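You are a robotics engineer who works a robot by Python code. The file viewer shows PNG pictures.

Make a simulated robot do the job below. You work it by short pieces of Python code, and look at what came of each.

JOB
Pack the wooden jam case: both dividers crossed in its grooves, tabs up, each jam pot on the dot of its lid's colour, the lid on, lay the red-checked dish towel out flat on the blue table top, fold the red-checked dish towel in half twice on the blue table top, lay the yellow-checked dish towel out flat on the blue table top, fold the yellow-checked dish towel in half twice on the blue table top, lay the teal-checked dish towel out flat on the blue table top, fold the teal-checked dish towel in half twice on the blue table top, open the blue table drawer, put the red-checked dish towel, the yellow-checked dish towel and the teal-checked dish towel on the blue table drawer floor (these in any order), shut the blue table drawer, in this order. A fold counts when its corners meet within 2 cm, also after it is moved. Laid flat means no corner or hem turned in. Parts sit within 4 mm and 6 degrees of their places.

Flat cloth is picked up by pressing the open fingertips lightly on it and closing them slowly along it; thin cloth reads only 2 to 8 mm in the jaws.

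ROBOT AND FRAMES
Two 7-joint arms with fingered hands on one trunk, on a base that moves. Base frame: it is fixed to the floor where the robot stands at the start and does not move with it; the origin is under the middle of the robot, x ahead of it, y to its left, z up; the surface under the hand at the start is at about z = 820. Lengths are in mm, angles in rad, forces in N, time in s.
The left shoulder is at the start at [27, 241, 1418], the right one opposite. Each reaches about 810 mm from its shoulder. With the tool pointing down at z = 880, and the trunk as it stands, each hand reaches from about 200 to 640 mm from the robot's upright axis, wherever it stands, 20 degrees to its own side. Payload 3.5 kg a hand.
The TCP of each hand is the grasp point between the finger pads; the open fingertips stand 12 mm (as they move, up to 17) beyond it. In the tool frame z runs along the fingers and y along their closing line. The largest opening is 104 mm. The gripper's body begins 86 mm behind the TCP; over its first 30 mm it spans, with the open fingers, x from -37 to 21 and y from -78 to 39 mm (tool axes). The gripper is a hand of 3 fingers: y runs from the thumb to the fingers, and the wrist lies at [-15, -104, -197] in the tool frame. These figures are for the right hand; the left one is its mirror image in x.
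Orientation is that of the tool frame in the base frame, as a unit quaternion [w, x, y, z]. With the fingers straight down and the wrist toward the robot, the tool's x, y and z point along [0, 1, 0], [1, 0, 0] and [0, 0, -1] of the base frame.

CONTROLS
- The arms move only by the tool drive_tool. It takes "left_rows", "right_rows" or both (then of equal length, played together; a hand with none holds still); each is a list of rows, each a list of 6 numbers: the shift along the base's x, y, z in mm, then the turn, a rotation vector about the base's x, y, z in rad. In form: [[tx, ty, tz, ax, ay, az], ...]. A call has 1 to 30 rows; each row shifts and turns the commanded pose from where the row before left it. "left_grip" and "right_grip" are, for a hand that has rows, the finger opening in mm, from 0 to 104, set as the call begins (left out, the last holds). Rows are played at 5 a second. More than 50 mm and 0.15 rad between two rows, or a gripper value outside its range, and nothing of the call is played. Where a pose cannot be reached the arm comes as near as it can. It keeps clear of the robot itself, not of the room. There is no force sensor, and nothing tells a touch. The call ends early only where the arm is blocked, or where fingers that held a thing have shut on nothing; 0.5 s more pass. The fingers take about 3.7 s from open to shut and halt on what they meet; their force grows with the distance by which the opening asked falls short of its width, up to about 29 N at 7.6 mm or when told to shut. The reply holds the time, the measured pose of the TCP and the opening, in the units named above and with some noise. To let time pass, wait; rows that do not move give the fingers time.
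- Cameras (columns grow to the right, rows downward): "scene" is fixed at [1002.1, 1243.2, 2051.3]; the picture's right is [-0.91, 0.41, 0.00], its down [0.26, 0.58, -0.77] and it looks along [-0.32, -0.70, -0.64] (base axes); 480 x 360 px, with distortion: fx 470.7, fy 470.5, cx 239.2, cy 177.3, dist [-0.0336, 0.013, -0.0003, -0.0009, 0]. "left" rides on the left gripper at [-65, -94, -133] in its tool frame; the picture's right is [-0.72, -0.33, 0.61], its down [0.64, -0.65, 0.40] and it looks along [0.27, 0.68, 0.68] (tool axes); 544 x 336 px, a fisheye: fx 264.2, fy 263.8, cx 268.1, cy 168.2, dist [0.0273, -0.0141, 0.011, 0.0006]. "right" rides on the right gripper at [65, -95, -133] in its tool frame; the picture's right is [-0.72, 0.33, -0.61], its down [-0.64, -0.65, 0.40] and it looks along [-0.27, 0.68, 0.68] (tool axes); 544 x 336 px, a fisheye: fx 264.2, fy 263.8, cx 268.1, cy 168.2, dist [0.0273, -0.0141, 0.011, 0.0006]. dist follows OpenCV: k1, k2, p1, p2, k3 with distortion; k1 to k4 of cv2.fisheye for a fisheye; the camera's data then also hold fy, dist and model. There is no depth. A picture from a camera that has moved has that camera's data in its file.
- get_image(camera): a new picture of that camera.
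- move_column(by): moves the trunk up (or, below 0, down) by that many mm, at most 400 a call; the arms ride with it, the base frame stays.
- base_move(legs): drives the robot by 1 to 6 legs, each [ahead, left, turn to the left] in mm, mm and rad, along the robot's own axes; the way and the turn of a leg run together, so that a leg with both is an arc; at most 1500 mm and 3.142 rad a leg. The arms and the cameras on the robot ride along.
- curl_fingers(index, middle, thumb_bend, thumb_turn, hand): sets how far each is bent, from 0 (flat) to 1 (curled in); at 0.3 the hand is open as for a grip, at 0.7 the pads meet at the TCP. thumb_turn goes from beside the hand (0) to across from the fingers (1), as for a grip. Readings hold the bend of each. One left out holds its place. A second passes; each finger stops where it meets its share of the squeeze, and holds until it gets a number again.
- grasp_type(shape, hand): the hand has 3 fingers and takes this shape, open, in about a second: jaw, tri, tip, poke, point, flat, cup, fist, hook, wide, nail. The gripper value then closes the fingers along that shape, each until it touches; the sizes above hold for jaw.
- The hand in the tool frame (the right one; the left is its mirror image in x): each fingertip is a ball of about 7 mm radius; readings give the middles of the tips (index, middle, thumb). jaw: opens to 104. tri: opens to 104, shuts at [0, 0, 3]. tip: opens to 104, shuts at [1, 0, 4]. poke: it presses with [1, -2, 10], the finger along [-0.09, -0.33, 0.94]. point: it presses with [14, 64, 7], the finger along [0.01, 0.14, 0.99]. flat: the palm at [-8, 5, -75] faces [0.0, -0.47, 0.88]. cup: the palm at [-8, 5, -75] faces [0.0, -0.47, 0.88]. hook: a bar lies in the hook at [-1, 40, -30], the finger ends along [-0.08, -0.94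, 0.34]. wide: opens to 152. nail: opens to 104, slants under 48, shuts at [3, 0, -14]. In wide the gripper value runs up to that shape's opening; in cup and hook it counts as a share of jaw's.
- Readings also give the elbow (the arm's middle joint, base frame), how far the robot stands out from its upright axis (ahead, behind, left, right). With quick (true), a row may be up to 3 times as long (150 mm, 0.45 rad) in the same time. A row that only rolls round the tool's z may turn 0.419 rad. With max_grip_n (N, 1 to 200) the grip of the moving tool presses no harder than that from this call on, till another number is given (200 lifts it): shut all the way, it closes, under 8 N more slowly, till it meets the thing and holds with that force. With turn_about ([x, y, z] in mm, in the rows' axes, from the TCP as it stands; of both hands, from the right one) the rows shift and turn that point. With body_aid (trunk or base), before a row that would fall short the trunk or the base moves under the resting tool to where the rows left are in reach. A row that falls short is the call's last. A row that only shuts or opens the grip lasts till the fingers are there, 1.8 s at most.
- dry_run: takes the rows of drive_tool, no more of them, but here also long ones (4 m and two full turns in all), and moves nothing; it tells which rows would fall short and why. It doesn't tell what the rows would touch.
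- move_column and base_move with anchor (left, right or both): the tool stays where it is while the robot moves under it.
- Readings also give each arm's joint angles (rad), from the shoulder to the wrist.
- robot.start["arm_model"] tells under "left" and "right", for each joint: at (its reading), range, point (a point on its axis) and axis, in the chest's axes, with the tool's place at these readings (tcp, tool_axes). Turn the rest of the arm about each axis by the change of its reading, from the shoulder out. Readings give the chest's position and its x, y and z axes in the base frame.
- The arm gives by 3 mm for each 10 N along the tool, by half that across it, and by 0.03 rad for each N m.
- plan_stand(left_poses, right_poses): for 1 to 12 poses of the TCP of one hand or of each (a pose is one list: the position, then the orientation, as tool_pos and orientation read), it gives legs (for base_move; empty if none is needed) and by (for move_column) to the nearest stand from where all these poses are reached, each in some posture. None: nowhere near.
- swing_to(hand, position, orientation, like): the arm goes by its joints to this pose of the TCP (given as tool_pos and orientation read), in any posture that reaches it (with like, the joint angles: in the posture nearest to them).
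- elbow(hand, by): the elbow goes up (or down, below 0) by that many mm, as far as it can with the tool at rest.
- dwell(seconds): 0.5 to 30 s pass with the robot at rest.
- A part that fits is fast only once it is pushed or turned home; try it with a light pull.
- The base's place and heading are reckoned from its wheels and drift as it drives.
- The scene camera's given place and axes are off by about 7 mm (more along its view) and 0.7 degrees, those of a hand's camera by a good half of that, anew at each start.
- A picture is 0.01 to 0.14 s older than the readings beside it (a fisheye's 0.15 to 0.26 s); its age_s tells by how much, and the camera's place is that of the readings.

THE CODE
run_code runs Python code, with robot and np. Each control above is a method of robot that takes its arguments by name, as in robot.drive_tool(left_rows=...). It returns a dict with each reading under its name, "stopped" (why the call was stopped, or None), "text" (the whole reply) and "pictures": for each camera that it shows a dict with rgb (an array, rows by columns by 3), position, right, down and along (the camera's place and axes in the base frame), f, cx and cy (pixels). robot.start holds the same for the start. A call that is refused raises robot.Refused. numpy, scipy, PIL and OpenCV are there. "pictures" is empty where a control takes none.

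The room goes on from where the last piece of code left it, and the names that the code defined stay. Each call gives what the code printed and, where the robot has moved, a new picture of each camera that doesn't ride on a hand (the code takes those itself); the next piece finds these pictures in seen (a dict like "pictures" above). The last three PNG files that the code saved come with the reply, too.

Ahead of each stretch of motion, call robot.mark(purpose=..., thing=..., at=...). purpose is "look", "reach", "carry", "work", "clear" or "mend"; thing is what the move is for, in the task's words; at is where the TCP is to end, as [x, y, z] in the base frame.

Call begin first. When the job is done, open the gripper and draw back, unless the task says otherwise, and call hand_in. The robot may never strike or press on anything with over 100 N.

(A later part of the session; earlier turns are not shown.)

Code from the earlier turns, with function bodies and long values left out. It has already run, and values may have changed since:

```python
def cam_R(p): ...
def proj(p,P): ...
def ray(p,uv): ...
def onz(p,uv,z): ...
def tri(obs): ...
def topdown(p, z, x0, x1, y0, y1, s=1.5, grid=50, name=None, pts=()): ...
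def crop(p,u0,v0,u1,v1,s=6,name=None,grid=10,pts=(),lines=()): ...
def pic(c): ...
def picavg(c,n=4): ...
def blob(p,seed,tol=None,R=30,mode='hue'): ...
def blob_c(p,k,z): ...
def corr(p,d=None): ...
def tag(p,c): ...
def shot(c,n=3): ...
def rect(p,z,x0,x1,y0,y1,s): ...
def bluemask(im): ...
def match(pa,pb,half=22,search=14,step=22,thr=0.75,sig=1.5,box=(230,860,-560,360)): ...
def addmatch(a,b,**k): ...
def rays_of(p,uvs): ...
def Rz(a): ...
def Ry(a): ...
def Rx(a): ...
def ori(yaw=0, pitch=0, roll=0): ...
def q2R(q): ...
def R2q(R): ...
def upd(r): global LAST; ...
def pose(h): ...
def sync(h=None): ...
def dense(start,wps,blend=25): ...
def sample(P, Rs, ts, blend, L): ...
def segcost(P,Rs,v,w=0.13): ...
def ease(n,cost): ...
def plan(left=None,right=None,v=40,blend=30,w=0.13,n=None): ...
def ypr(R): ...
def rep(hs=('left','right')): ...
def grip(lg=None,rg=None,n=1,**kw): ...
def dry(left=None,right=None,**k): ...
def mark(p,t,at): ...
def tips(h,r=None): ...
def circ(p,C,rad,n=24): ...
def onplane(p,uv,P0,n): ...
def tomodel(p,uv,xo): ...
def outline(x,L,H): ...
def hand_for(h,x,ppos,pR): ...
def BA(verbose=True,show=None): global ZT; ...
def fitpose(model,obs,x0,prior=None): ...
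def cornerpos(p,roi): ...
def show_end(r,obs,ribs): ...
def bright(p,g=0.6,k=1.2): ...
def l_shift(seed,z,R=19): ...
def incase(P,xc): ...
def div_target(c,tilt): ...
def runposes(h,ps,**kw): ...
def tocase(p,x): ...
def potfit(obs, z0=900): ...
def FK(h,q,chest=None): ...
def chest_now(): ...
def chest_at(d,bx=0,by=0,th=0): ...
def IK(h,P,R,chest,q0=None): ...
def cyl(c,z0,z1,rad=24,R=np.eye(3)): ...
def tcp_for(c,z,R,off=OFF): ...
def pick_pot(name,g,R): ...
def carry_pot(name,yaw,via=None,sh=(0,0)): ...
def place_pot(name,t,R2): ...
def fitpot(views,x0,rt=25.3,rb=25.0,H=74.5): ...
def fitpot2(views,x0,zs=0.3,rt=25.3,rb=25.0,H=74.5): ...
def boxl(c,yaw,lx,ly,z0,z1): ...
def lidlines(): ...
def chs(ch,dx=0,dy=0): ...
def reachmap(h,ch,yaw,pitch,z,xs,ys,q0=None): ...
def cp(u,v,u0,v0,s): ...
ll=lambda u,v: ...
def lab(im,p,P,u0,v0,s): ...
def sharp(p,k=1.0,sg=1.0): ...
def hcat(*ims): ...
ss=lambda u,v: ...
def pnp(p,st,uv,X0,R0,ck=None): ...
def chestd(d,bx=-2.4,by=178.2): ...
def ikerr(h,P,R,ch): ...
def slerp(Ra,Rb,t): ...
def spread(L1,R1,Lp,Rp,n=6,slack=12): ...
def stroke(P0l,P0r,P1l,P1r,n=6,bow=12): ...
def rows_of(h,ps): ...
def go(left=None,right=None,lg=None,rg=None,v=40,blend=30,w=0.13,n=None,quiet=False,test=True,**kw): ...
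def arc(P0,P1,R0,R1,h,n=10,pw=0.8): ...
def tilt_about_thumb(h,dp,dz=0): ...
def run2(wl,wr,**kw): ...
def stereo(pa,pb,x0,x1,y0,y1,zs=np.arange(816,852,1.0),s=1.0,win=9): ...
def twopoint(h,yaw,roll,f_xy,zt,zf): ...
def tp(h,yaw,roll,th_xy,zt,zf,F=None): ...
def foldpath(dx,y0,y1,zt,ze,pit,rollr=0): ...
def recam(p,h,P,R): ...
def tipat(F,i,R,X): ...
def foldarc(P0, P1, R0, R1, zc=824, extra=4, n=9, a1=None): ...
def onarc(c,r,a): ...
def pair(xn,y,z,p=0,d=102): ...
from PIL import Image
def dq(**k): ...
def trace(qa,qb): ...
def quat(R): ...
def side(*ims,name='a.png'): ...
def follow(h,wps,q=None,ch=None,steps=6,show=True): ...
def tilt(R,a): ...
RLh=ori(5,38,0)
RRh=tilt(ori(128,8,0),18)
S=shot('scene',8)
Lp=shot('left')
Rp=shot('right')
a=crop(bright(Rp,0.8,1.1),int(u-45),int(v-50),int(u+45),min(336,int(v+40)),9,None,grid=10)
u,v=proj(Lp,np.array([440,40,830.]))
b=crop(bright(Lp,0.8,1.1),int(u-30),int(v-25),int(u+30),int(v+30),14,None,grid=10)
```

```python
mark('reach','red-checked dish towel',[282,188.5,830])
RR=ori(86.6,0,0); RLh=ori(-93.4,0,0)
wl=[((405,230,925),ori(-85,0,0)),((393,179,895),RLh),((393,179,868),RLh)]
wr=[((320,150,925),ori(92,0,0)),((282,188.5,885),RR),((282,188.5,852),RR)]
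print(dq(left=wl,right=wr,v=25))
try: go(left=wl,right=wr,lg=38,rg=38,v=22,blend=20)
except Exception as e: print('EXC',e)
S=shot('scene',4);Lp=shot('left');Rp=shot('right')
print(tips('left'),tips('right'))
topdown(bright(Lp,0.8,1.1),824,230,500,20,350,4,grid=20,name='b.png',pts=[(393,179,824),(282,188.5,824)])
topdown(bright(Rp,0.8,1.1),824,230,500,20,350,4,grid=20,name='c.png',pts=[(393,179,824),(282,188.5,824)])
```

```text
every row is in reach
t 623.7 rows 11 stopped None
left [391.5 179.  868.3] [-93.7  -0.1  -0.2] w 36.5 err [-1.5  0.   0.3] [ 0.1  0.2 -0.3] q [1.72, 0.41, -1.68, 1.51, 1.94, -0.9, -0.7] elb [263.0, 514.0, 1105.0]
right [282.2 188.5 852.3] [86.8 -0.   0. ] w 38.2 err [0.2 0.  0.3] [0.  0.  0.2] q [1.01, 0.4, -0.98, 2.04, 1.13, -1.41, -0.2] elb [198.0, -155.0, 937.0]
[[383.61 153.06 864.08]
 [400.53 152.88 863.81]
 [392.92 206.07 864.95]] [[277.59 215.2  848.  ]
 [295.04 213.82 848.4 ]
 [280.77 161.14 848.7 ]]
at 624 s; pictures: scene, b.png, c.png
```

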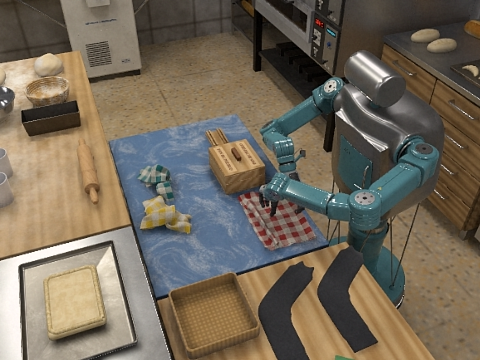

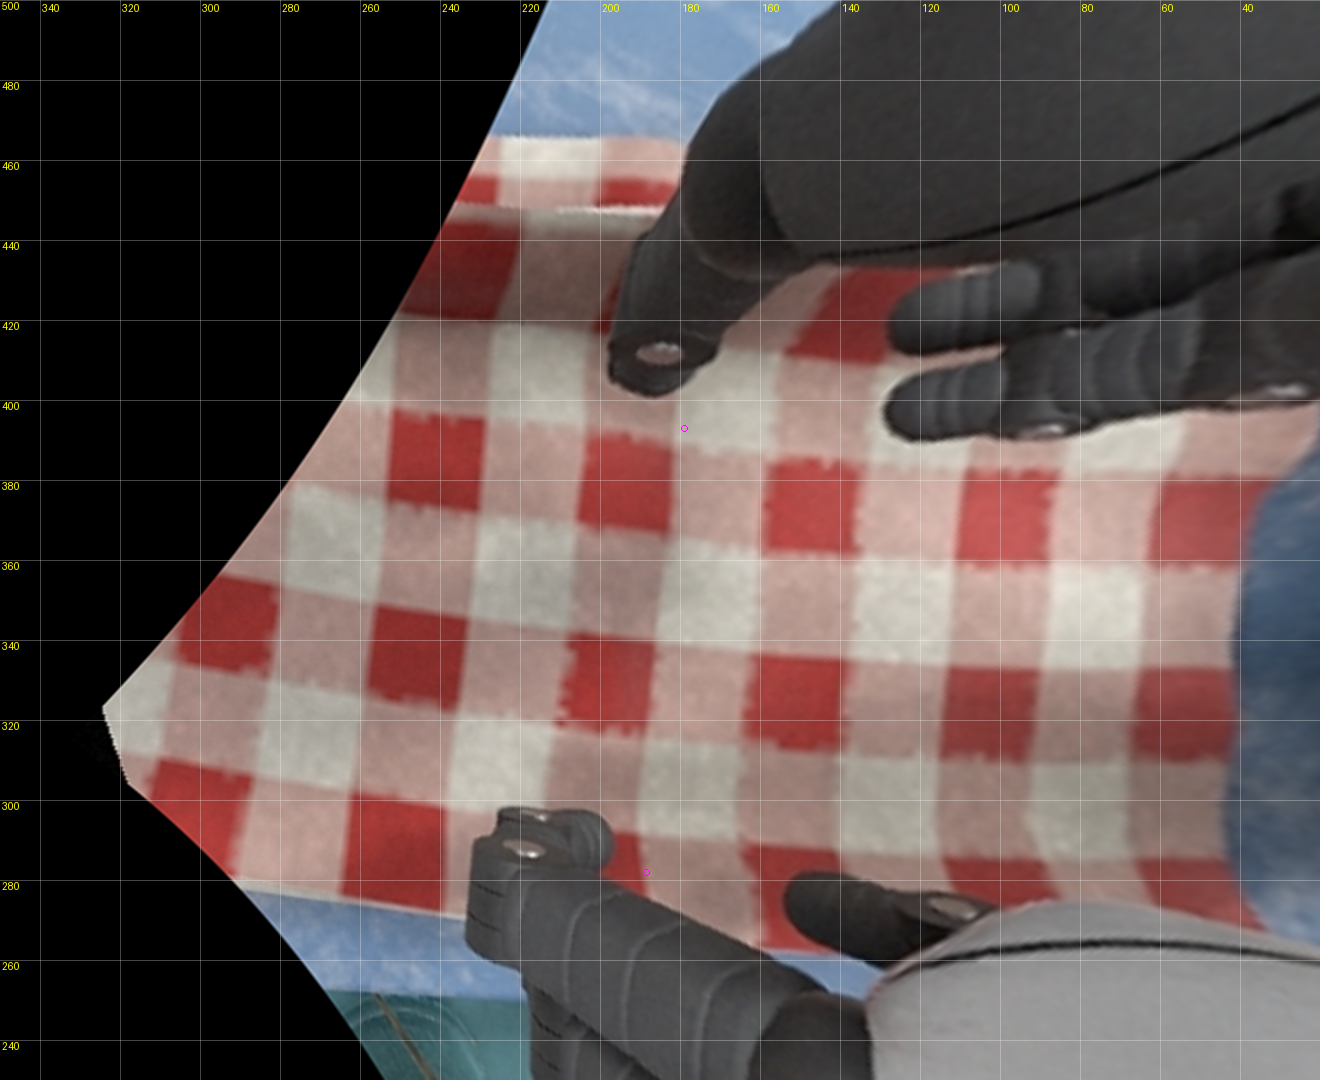

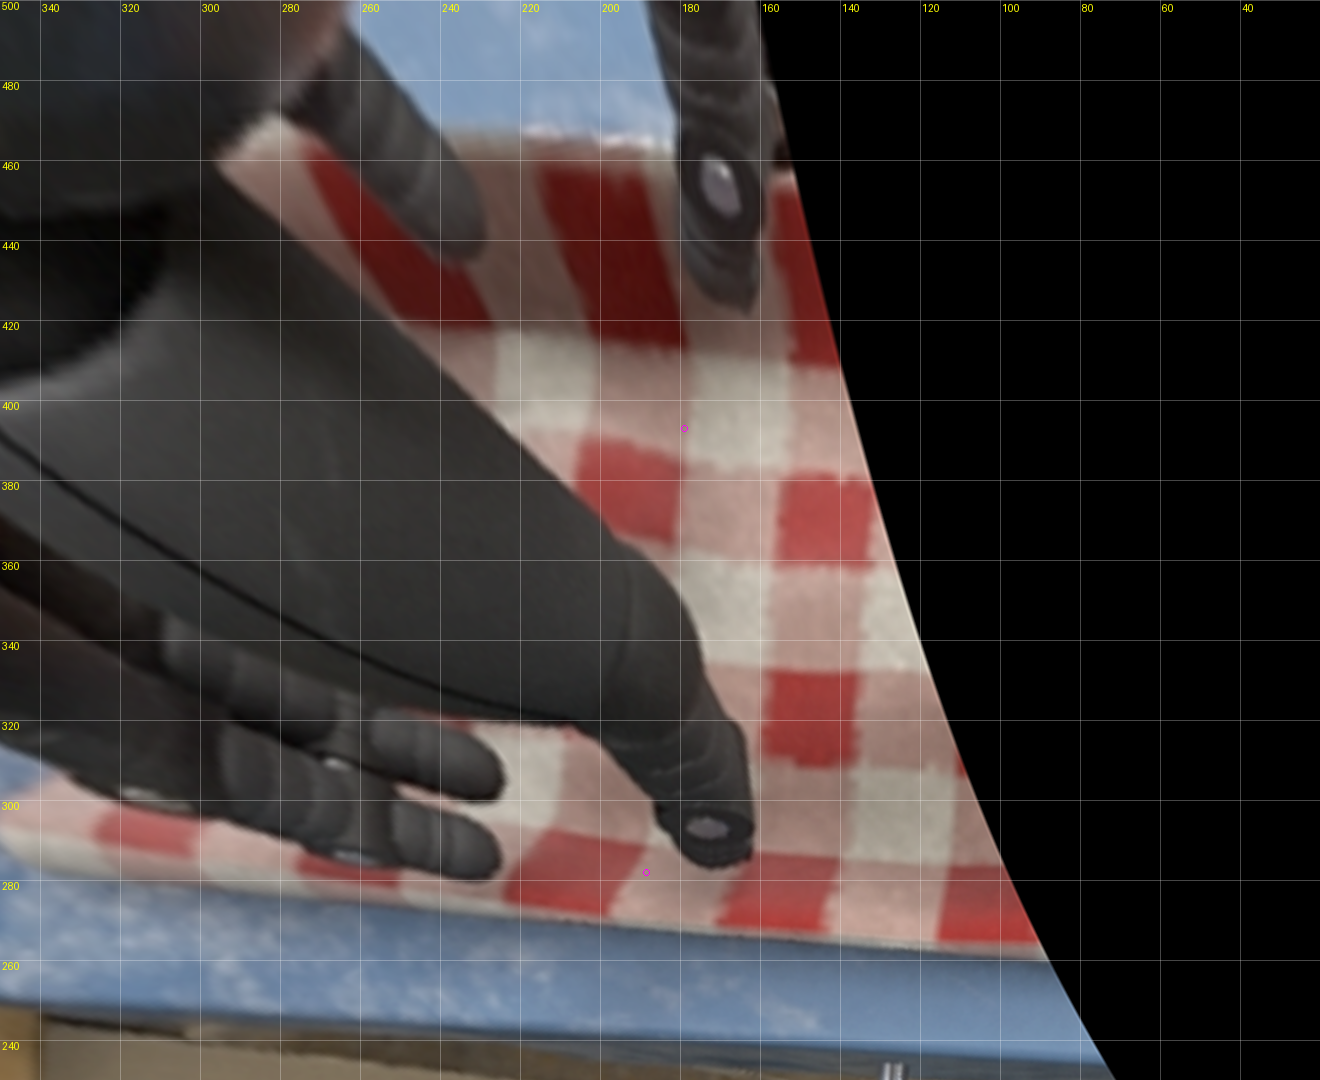

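```python
try:
    go(right=[((284,189.5,830),RR)],v=9,quiet=True); rep(['right'])
    grip(rg=0,max_grip_n=26)
    go(right=[((285,187,855),RR)],v=9)
except Exception as e: print('EXC',e)
S=shot('scene',4);Lp=shot('left');Rp=shot('right')
print(tips('left'),tips('right'))
topdown(bright(Lp,0.8,1.1),826,230,500,20,350,4,grid=20,name='b.png',pts=[(393,179,826)])
topdown(bright(Rp,0.8,1.1),826,230,500,20,350,4,grid=20,name='c.png',pts=[(393,179,826)])
crop(bright(Lp,0.8,1.1),240,0,544,300,4,'a.png',grid=0)
```

```text
right [284.4 190.1 832.7] [86.8  0.2  0. ] w 38.4 err [0.4 0.6 2.7] [ 0.2 -0.   0.2] q [0.98, 0.4, -1.0, 2.01, 1.11, -1.37, -0.24] elb [191.0, -156.0, 930.0]
t 627.5 stopped None [('right', 0.0, [284.7, 190.1, 833.3])]
t 629.2 rows 5 stopped None
right [285.2 186.9 855.3] [86.8 -0.   0. ] w 0.0 err [ 0.2 -0.1  0.3] [0.  0.  0.2] q [1.02, 0.4, -0.97, 2.04, 1.15, -1.41, -0.2] elb [200.0, -156.0, 939.0]
[[383.71 153.16 864.56]
 [400.64 152.98 864.33]
 [393.03 206.17 865.45]] [[280.75 189.65 852.2 ]
 [293.39 190.15 850.3 ]
 [283.58 175.87 851.2 ]]
at 629 s; pictures: scene, b.png, c.png, a.png
```

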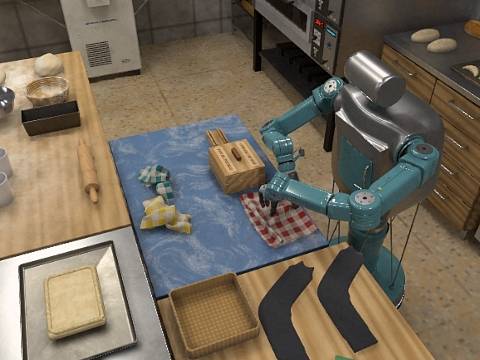

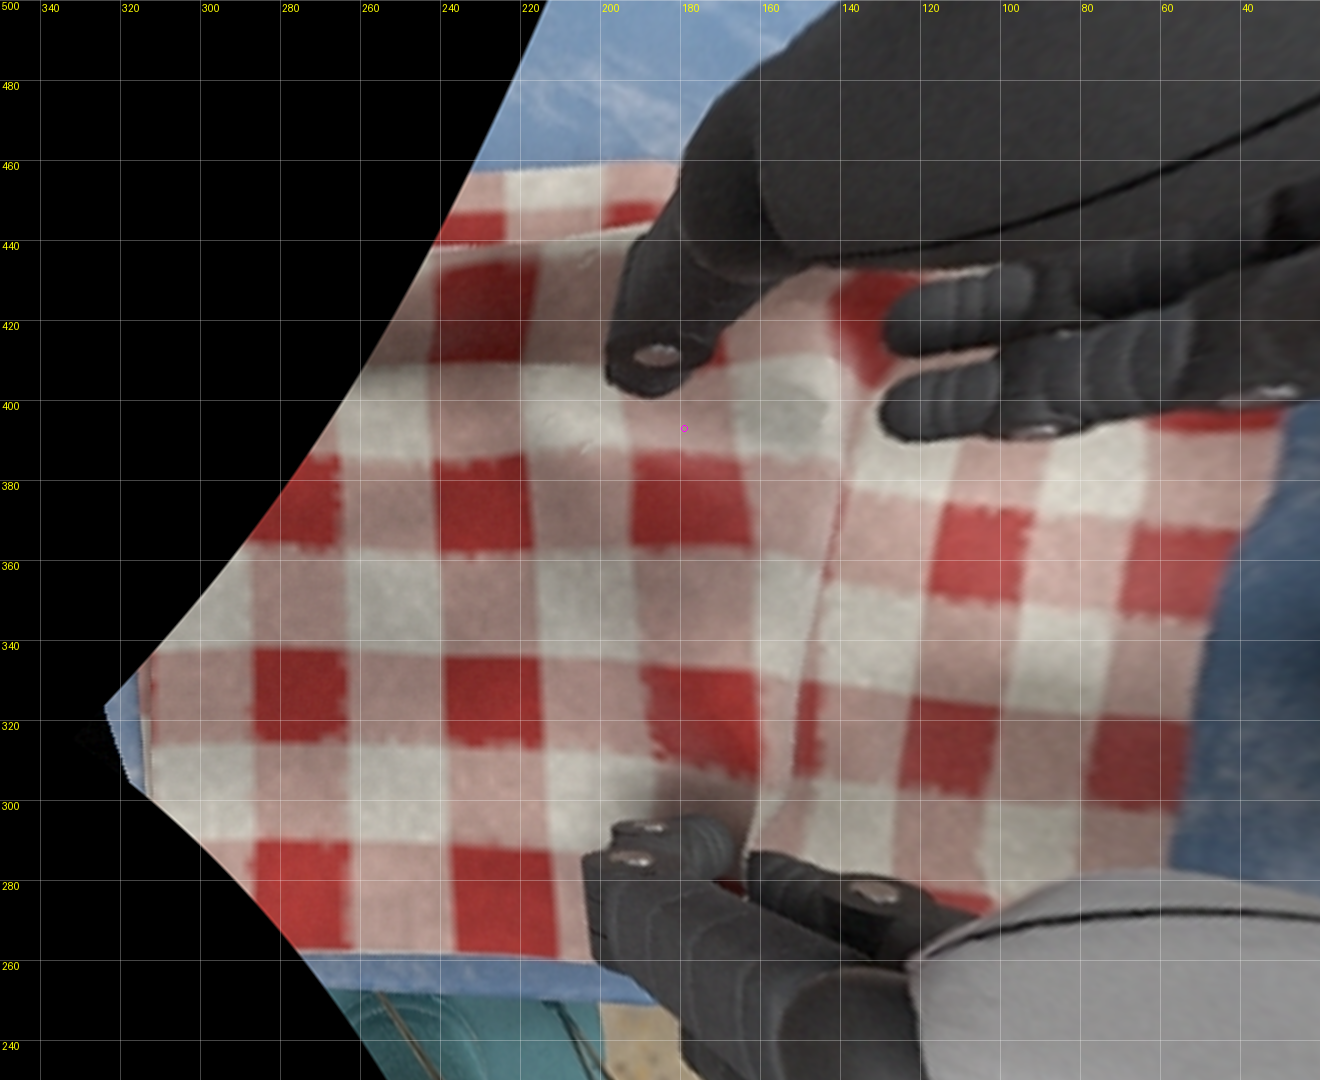

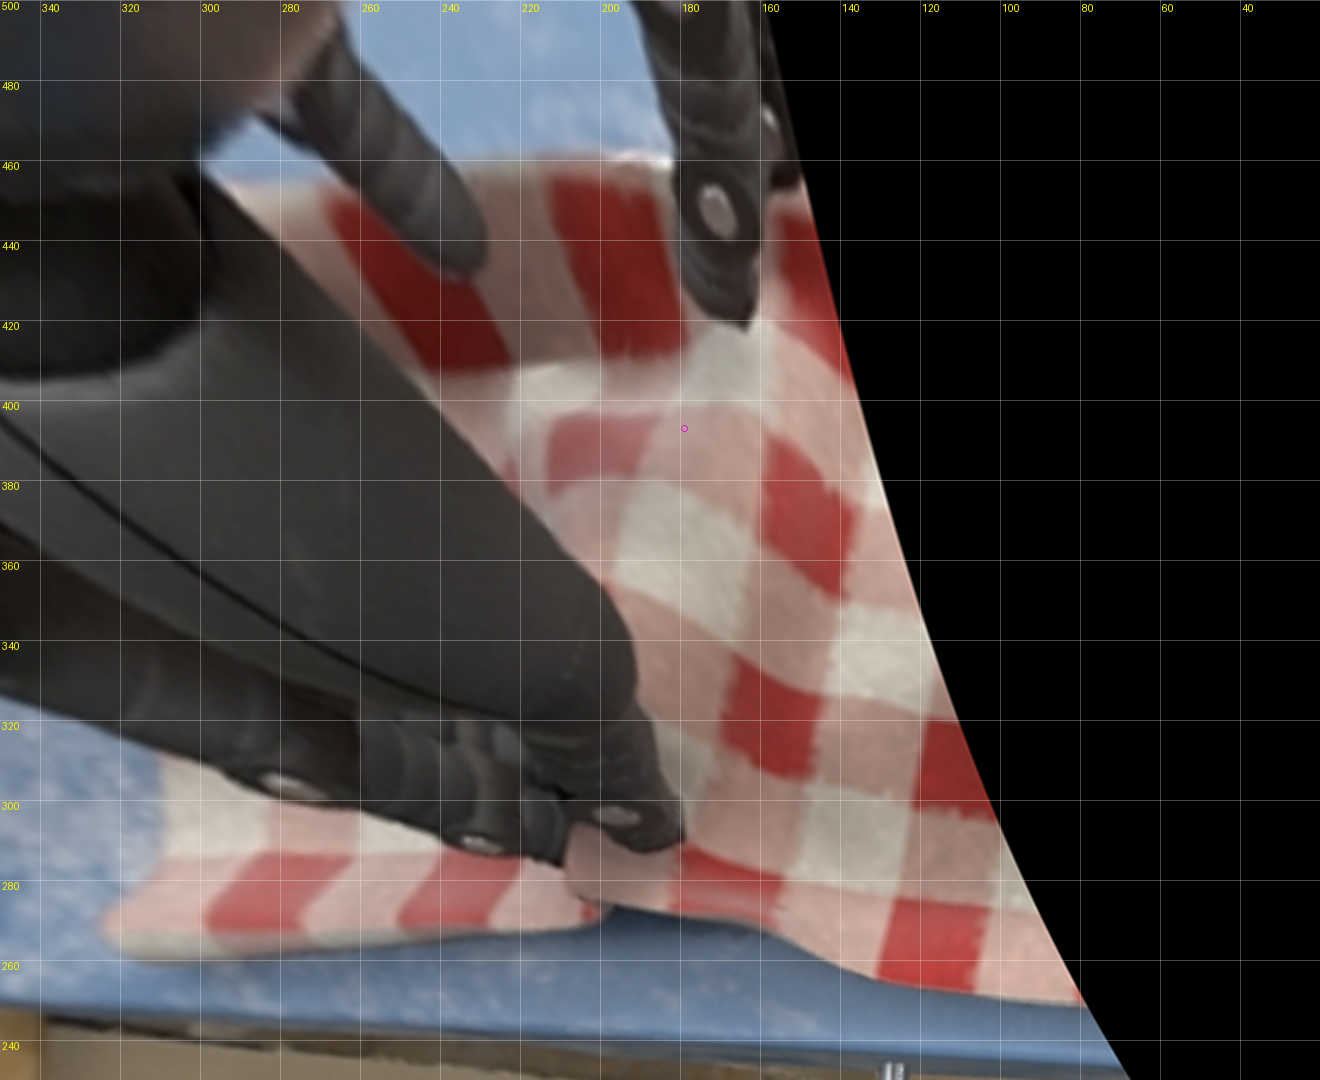

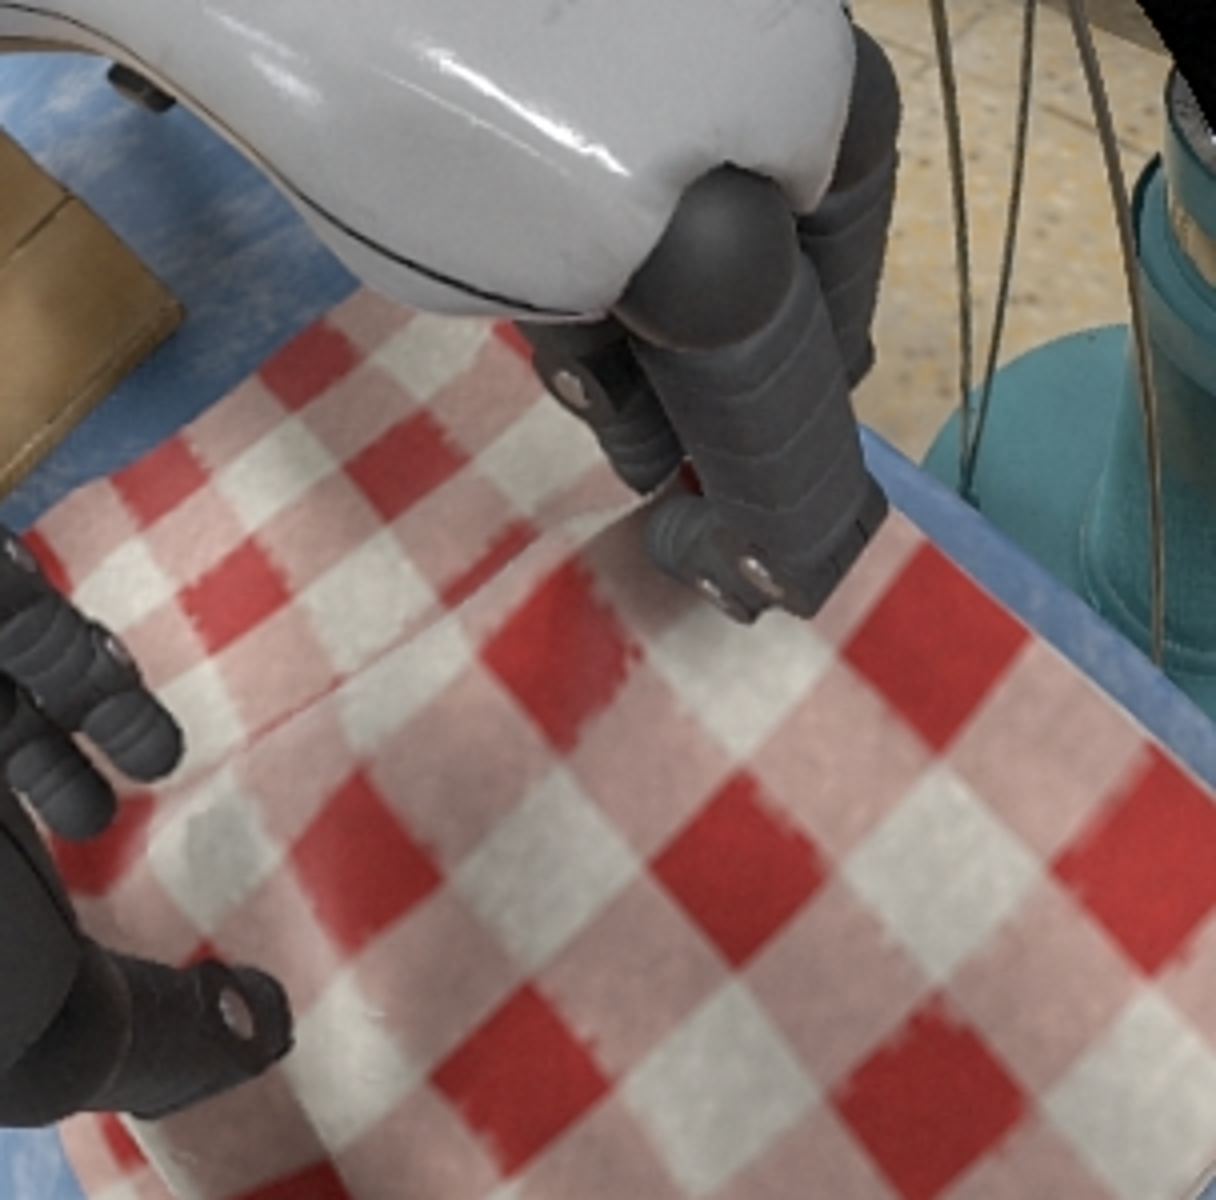

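```python
mark('reach','red-checked dish towel',[390,176.5,829.5])
try:
    go(left=[((391,176.5,829.5),RLh)],right=[((287,187,850),RR)],v=10,quiet=True); rep(['left'])
    grip(lg=0,max_grip_n=26)
    mark('work','red-checked dish towel',[340,182,880])
    go(left=[((389,178,878),RLh)],right=[((288,187,878),RR)],v=10)
except Exception as e: print('EXC',e)
S=shot('scene',4);Lp=shot('left');Rp=shot('right')
print(tips('left'),tips('right'))
crop(bright(Lp,0.8,1.1),200,0,544,336,3,'a.png',grid=0)
crop(bright(Rp,0.8,1.1),0,0,400,336,3,'b.png',grid=0)
crop(sharp(bright(S,0.8,1.1)),230,175,325,255,12,'c.png',grid=5)
```

```text
left [390.  176.4 833.3] [-93.7  -0.1  -0.1] w 37.6 err [-1.  -0.1  3.8] [ 0.1  0.1 -0.3] q [1.67, 0.39, -1.72, 1.48, 1.91, -0.84, -0.73] elb [263.0, 509.0, 1088.0]
t 633.6 stopped None [('left', 0.0, [390.4, 175.8, 833.9])]
t 635.7 rows 7 stopped None
left [388.1 178.1 879.6] [-93.6   0.1   0.1] w 0.0 err [-0.9  0.1  1.6] [-0.1 -0.1 -0.2] q [1.76, 0.42, -1.7, 1.54, 1.95, -0.9, -0.68] elb [263.0, 517.0, 1114.0]
right [288.5 186.5 878.2] [86.8 -0.   0. ] w 0.0 err [ 0.5 -0.5  0.2] [0.  0.  0.2] q [1.07, 0.39, -0.94, 2.04, 1.19, -1.46, -0.18] elb [210.0, -152.0, 949.0]
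[[381.94 175.57 875.29]
 [397.29 172.71 875.53]
 [389.95 188.4  876.48]] [[284.05 189.25 875.1 ]
 [296.69 189.75 873.2 ]
 [286.88 175.47 874.1 ]]
at 636 s; pictures: scene, a.png, b.png, c.png
```

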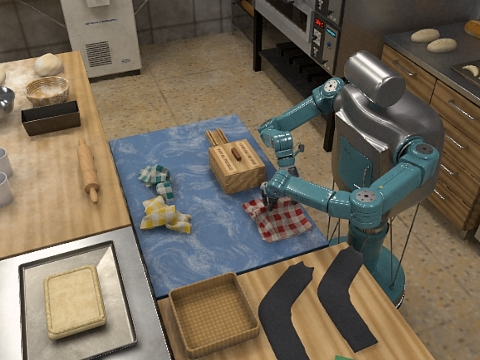

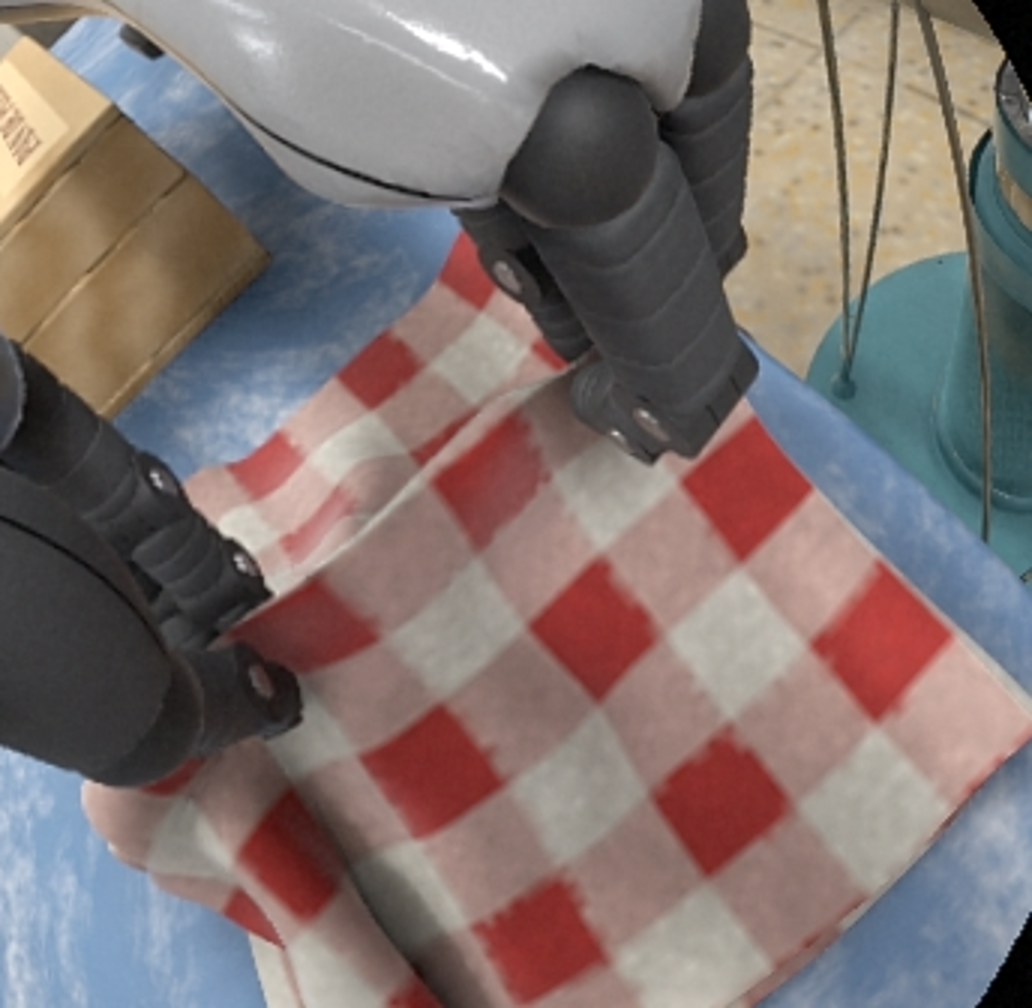

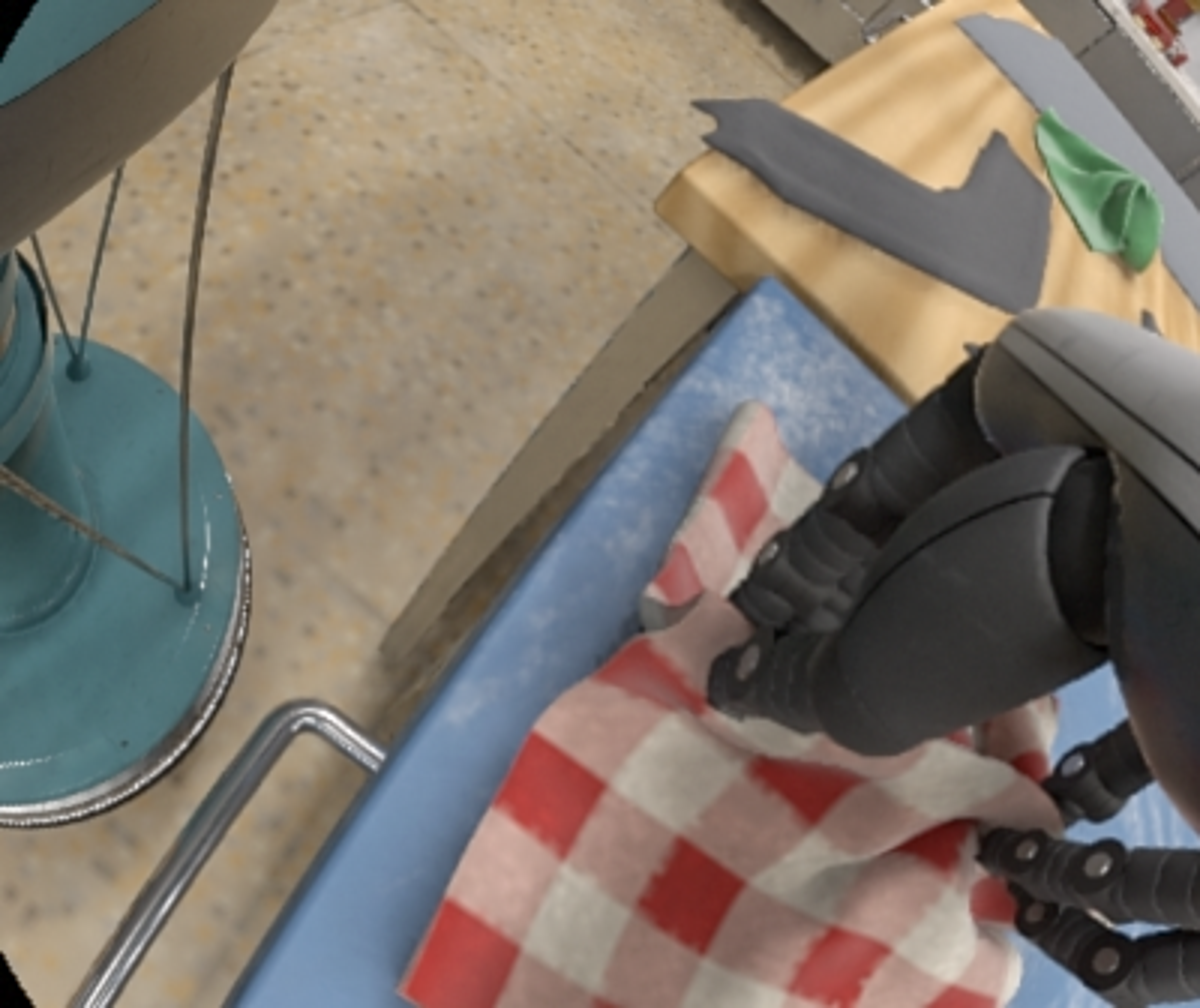

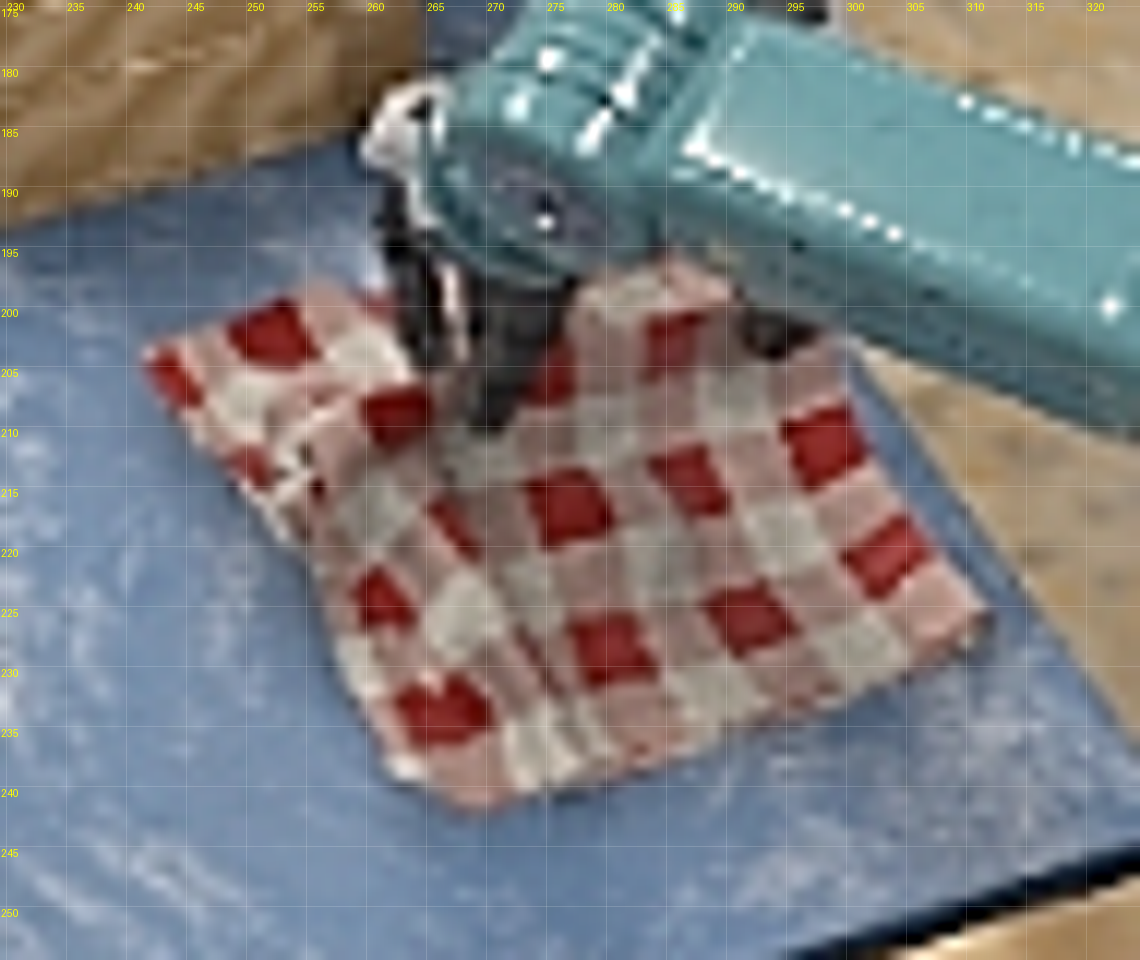

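```python
mark('work','red-checked dish towel',[345,300,1000])
RR=ori(90,0,0); RLh=ori(-90,0,0)
wl=[((391,185,960),RLh),((397,290,1000),RLh)]; wr=[((289,193,960),RR),((295,298,1000),RR)]
print(dq(left=wl,right=wr,v=16))
try: go(left=wl,right=wr,v=16,blend=25)
except Exception as e: print('EXC',e)
upd(robot.dwell(seconds=1))
S=shot('scene',4);Lp=shot('left');Rp=shot('right')
crop(bright(Lp,0.8,1.1),200,0,544,336,4,'a.png',grid=10)
crop(bright(Rp,0.8,1.1),60,100,400,336,4,'b.png',grid=10)
crop(sharp(bright(S,0.8,1.1)),250,180,335,255,14,'c.png',grid=5)
```

```text
every row is in reach
t 638.9 rows 14 stopped None
left [ 396.   290.1 1001.2] [-90.3   0.1   0.2] w 0.0 err [-1.   0.1  1.2] [-0.1 -0.2 -0.3] q [1.94, 0.71, -1.57, 1.62, 2.12, -1.17, -0.73] elb [219.0, 596.0, 1165.0]
right [295.6 297.7 999.7] [89.7  0.  -0.1] w 0.0 err [ 0.6 -0.3 -0.3] [-0.  -0.1 -0.3] q [1.47, 0.02, -0.99, 1.71, 1.32, -1.52, -0.03] elb [272.0, -41.0, 1048.0]
at 640 s; pictures: scene, a.png, b.png, c.png
```

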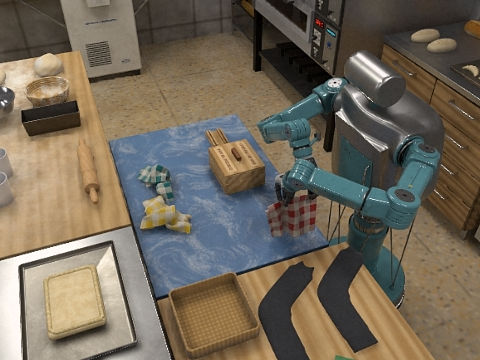

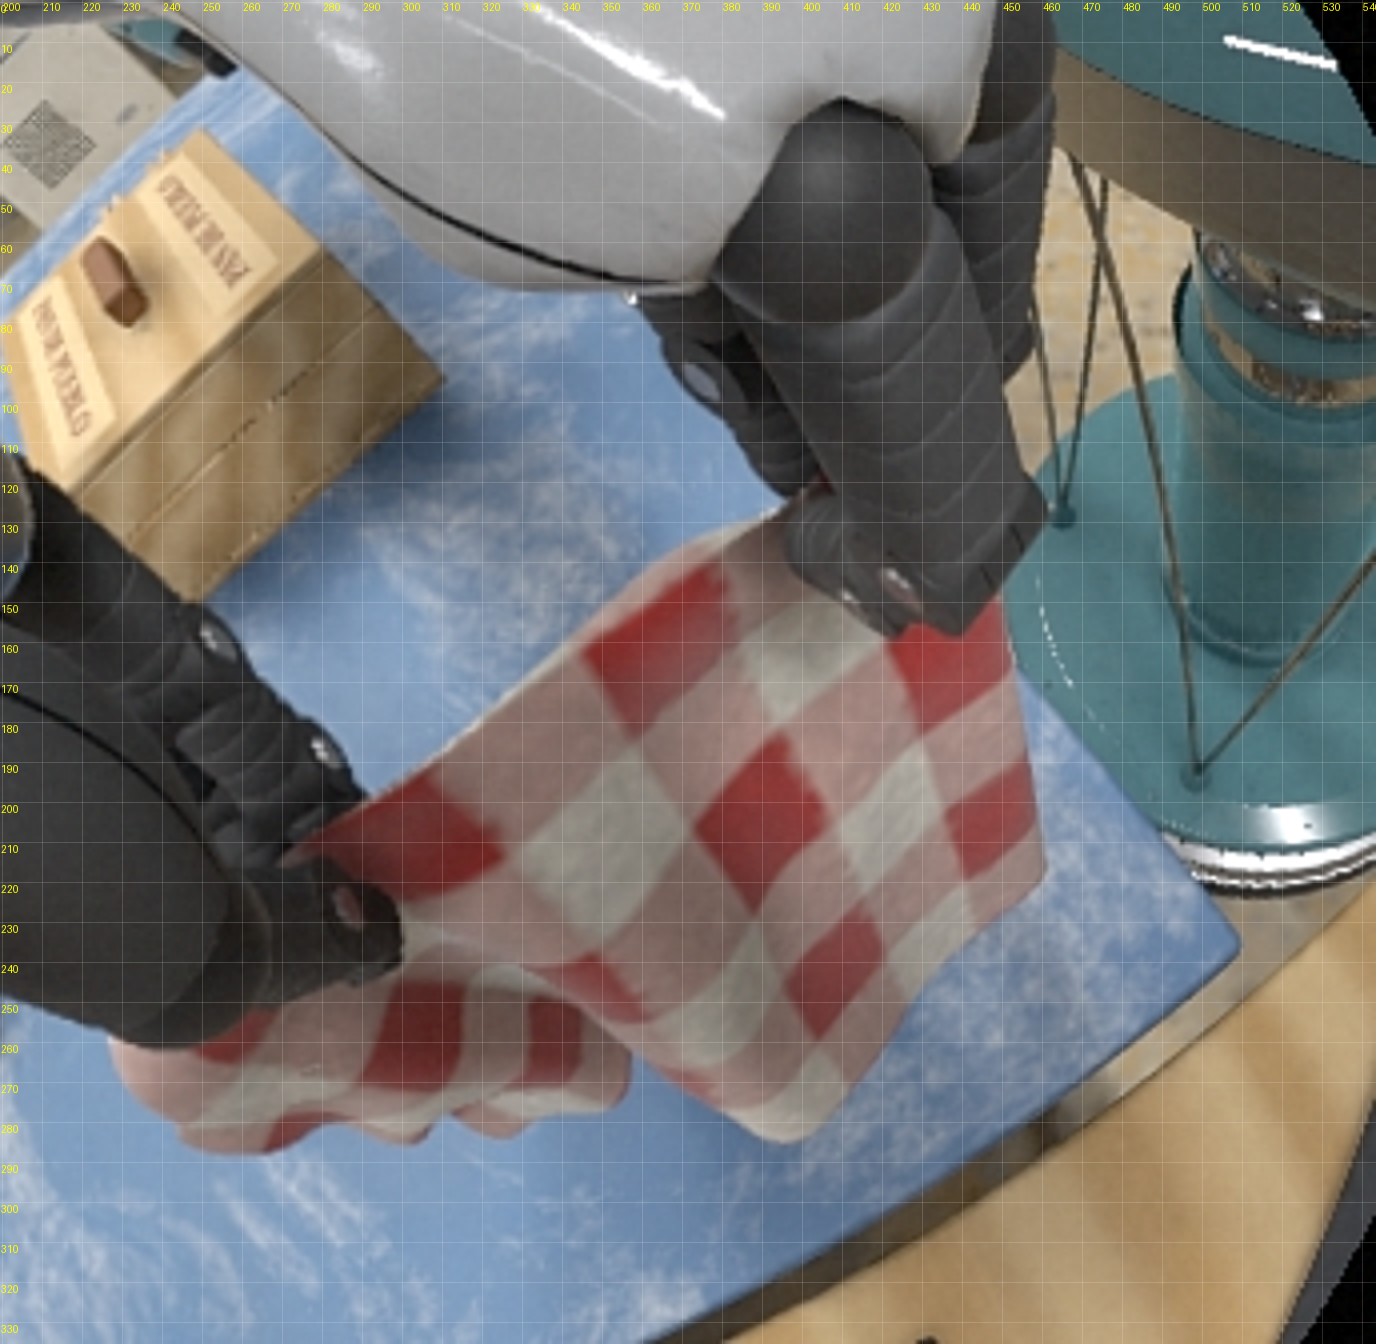

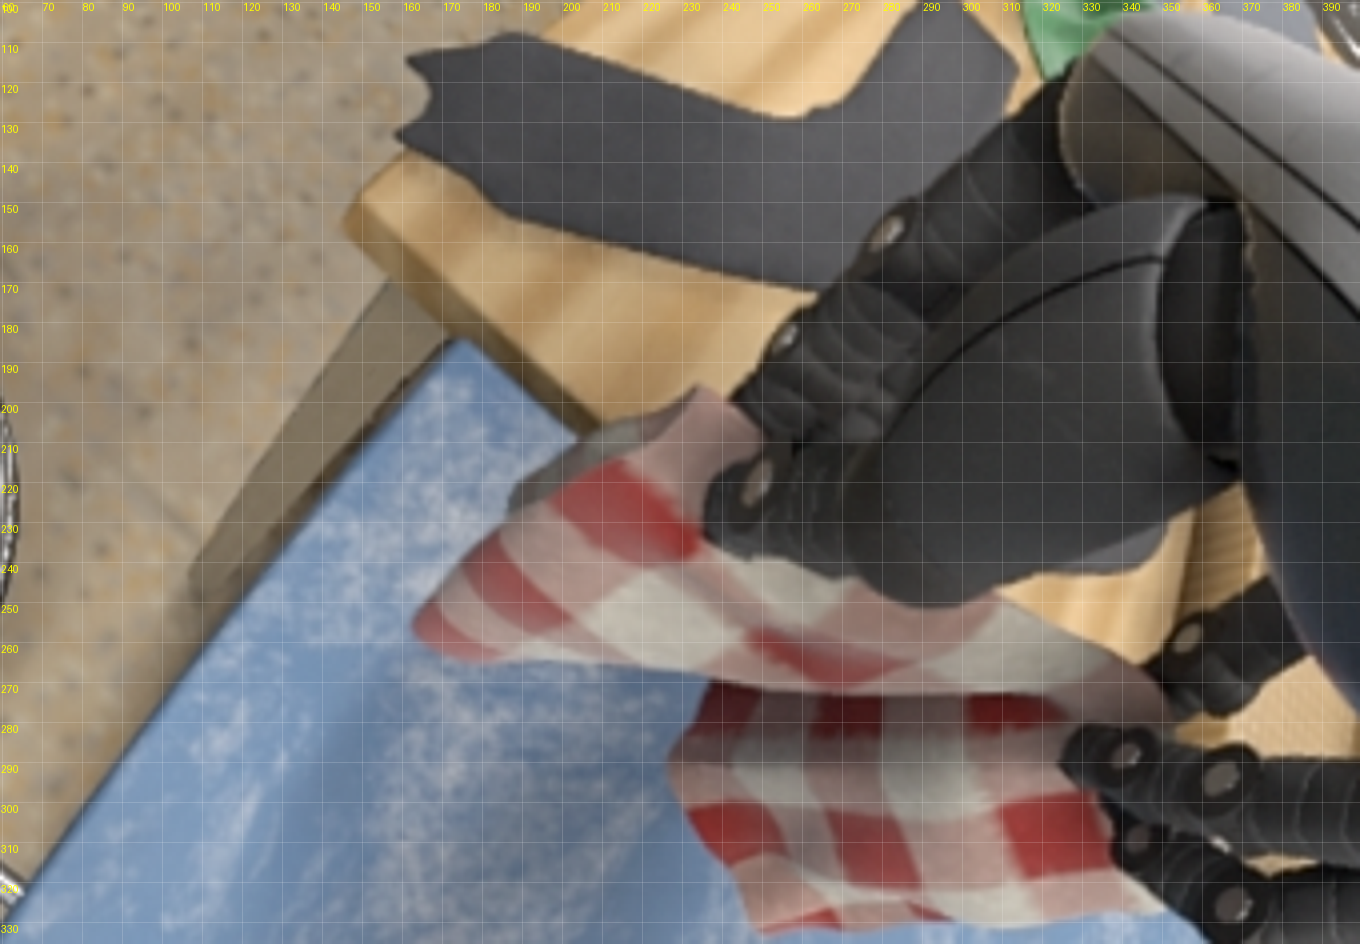

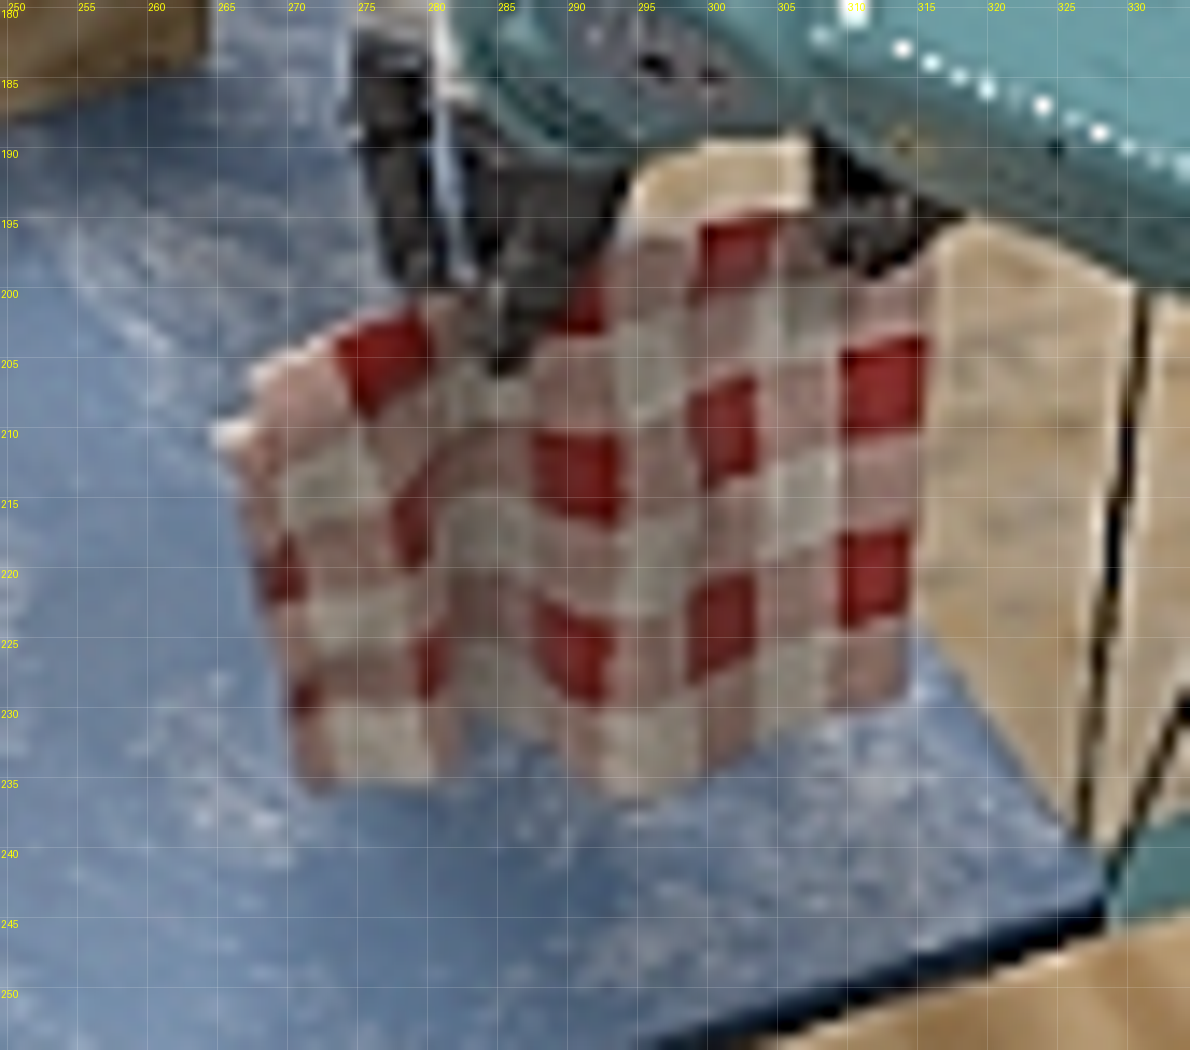

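```python
print('L4',tri([(S,(272,236.5)),(Lp,(324,284))]))
print('L wave',tri([(S,(294.5,237)),(Lp,(396,285))]))
print('L tube',tri([(S,(314,229.5)),(Lp,(461,219))]))
print('L valley',tri([(S,(282.5,231)),(Lp,(357,268))]))
print('spine end',tri([(S,(265,210)),(Lp,(244,282))]))
for nm,uv in (('L3',(248,332)),('Rvalley',(227,290)),('Rtube',(163,256)),('Rb',(175,265))):
    print(nm,[onz(Rp,uv,z).round() for z in (845,855,865)])
a=crop(bright(Lp,0.8,1.1),215,235,375,300,9,None,grid=10)
b=crop(bright(Rp,0.8,1.1),210,265,370,336,9,None,grid=10)
Image.fromarray(np.vstack([np.array(a),np.array(b)])).save('a.png')
```

```text
L4 (array([445.2, 303.1, 864.7]), [[-0.3, -0.3], [1.3, 0.7]])
L wave (array([380. , 346.1, 873.3]), [[0.1, 0.1], [-0.5, -0.1]])
L tube (array([293.5, 333.3, 860.2]), [[0.1, 0.0], [-0.2, 0.0]])
L valley (array([404.3, 308.4, 875.6]), [[0.6, 0.4], [-2.1, -0.8]])
spine end (array([464.6, 291.6, 977.6]), [[1.4, 2.1], [-8.1, -6.4]])
L3 [array([427., 252., 845.]), array([420., 250., 855.]), array([413., 248., 865.])]
Rvalley [array([376., 287., 845.]), array([371., 284., 855.]), array([366., 281., 865.])]
Rtube [array([287., 279., 845.]), array([285., 276., 855.]), array([283., 273., 865.])]
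Rb [array([304., 278., 845.]), array([302., 275., 855.]), array([299., 273., 865.])]
at 640 s; pictures: a.png
```

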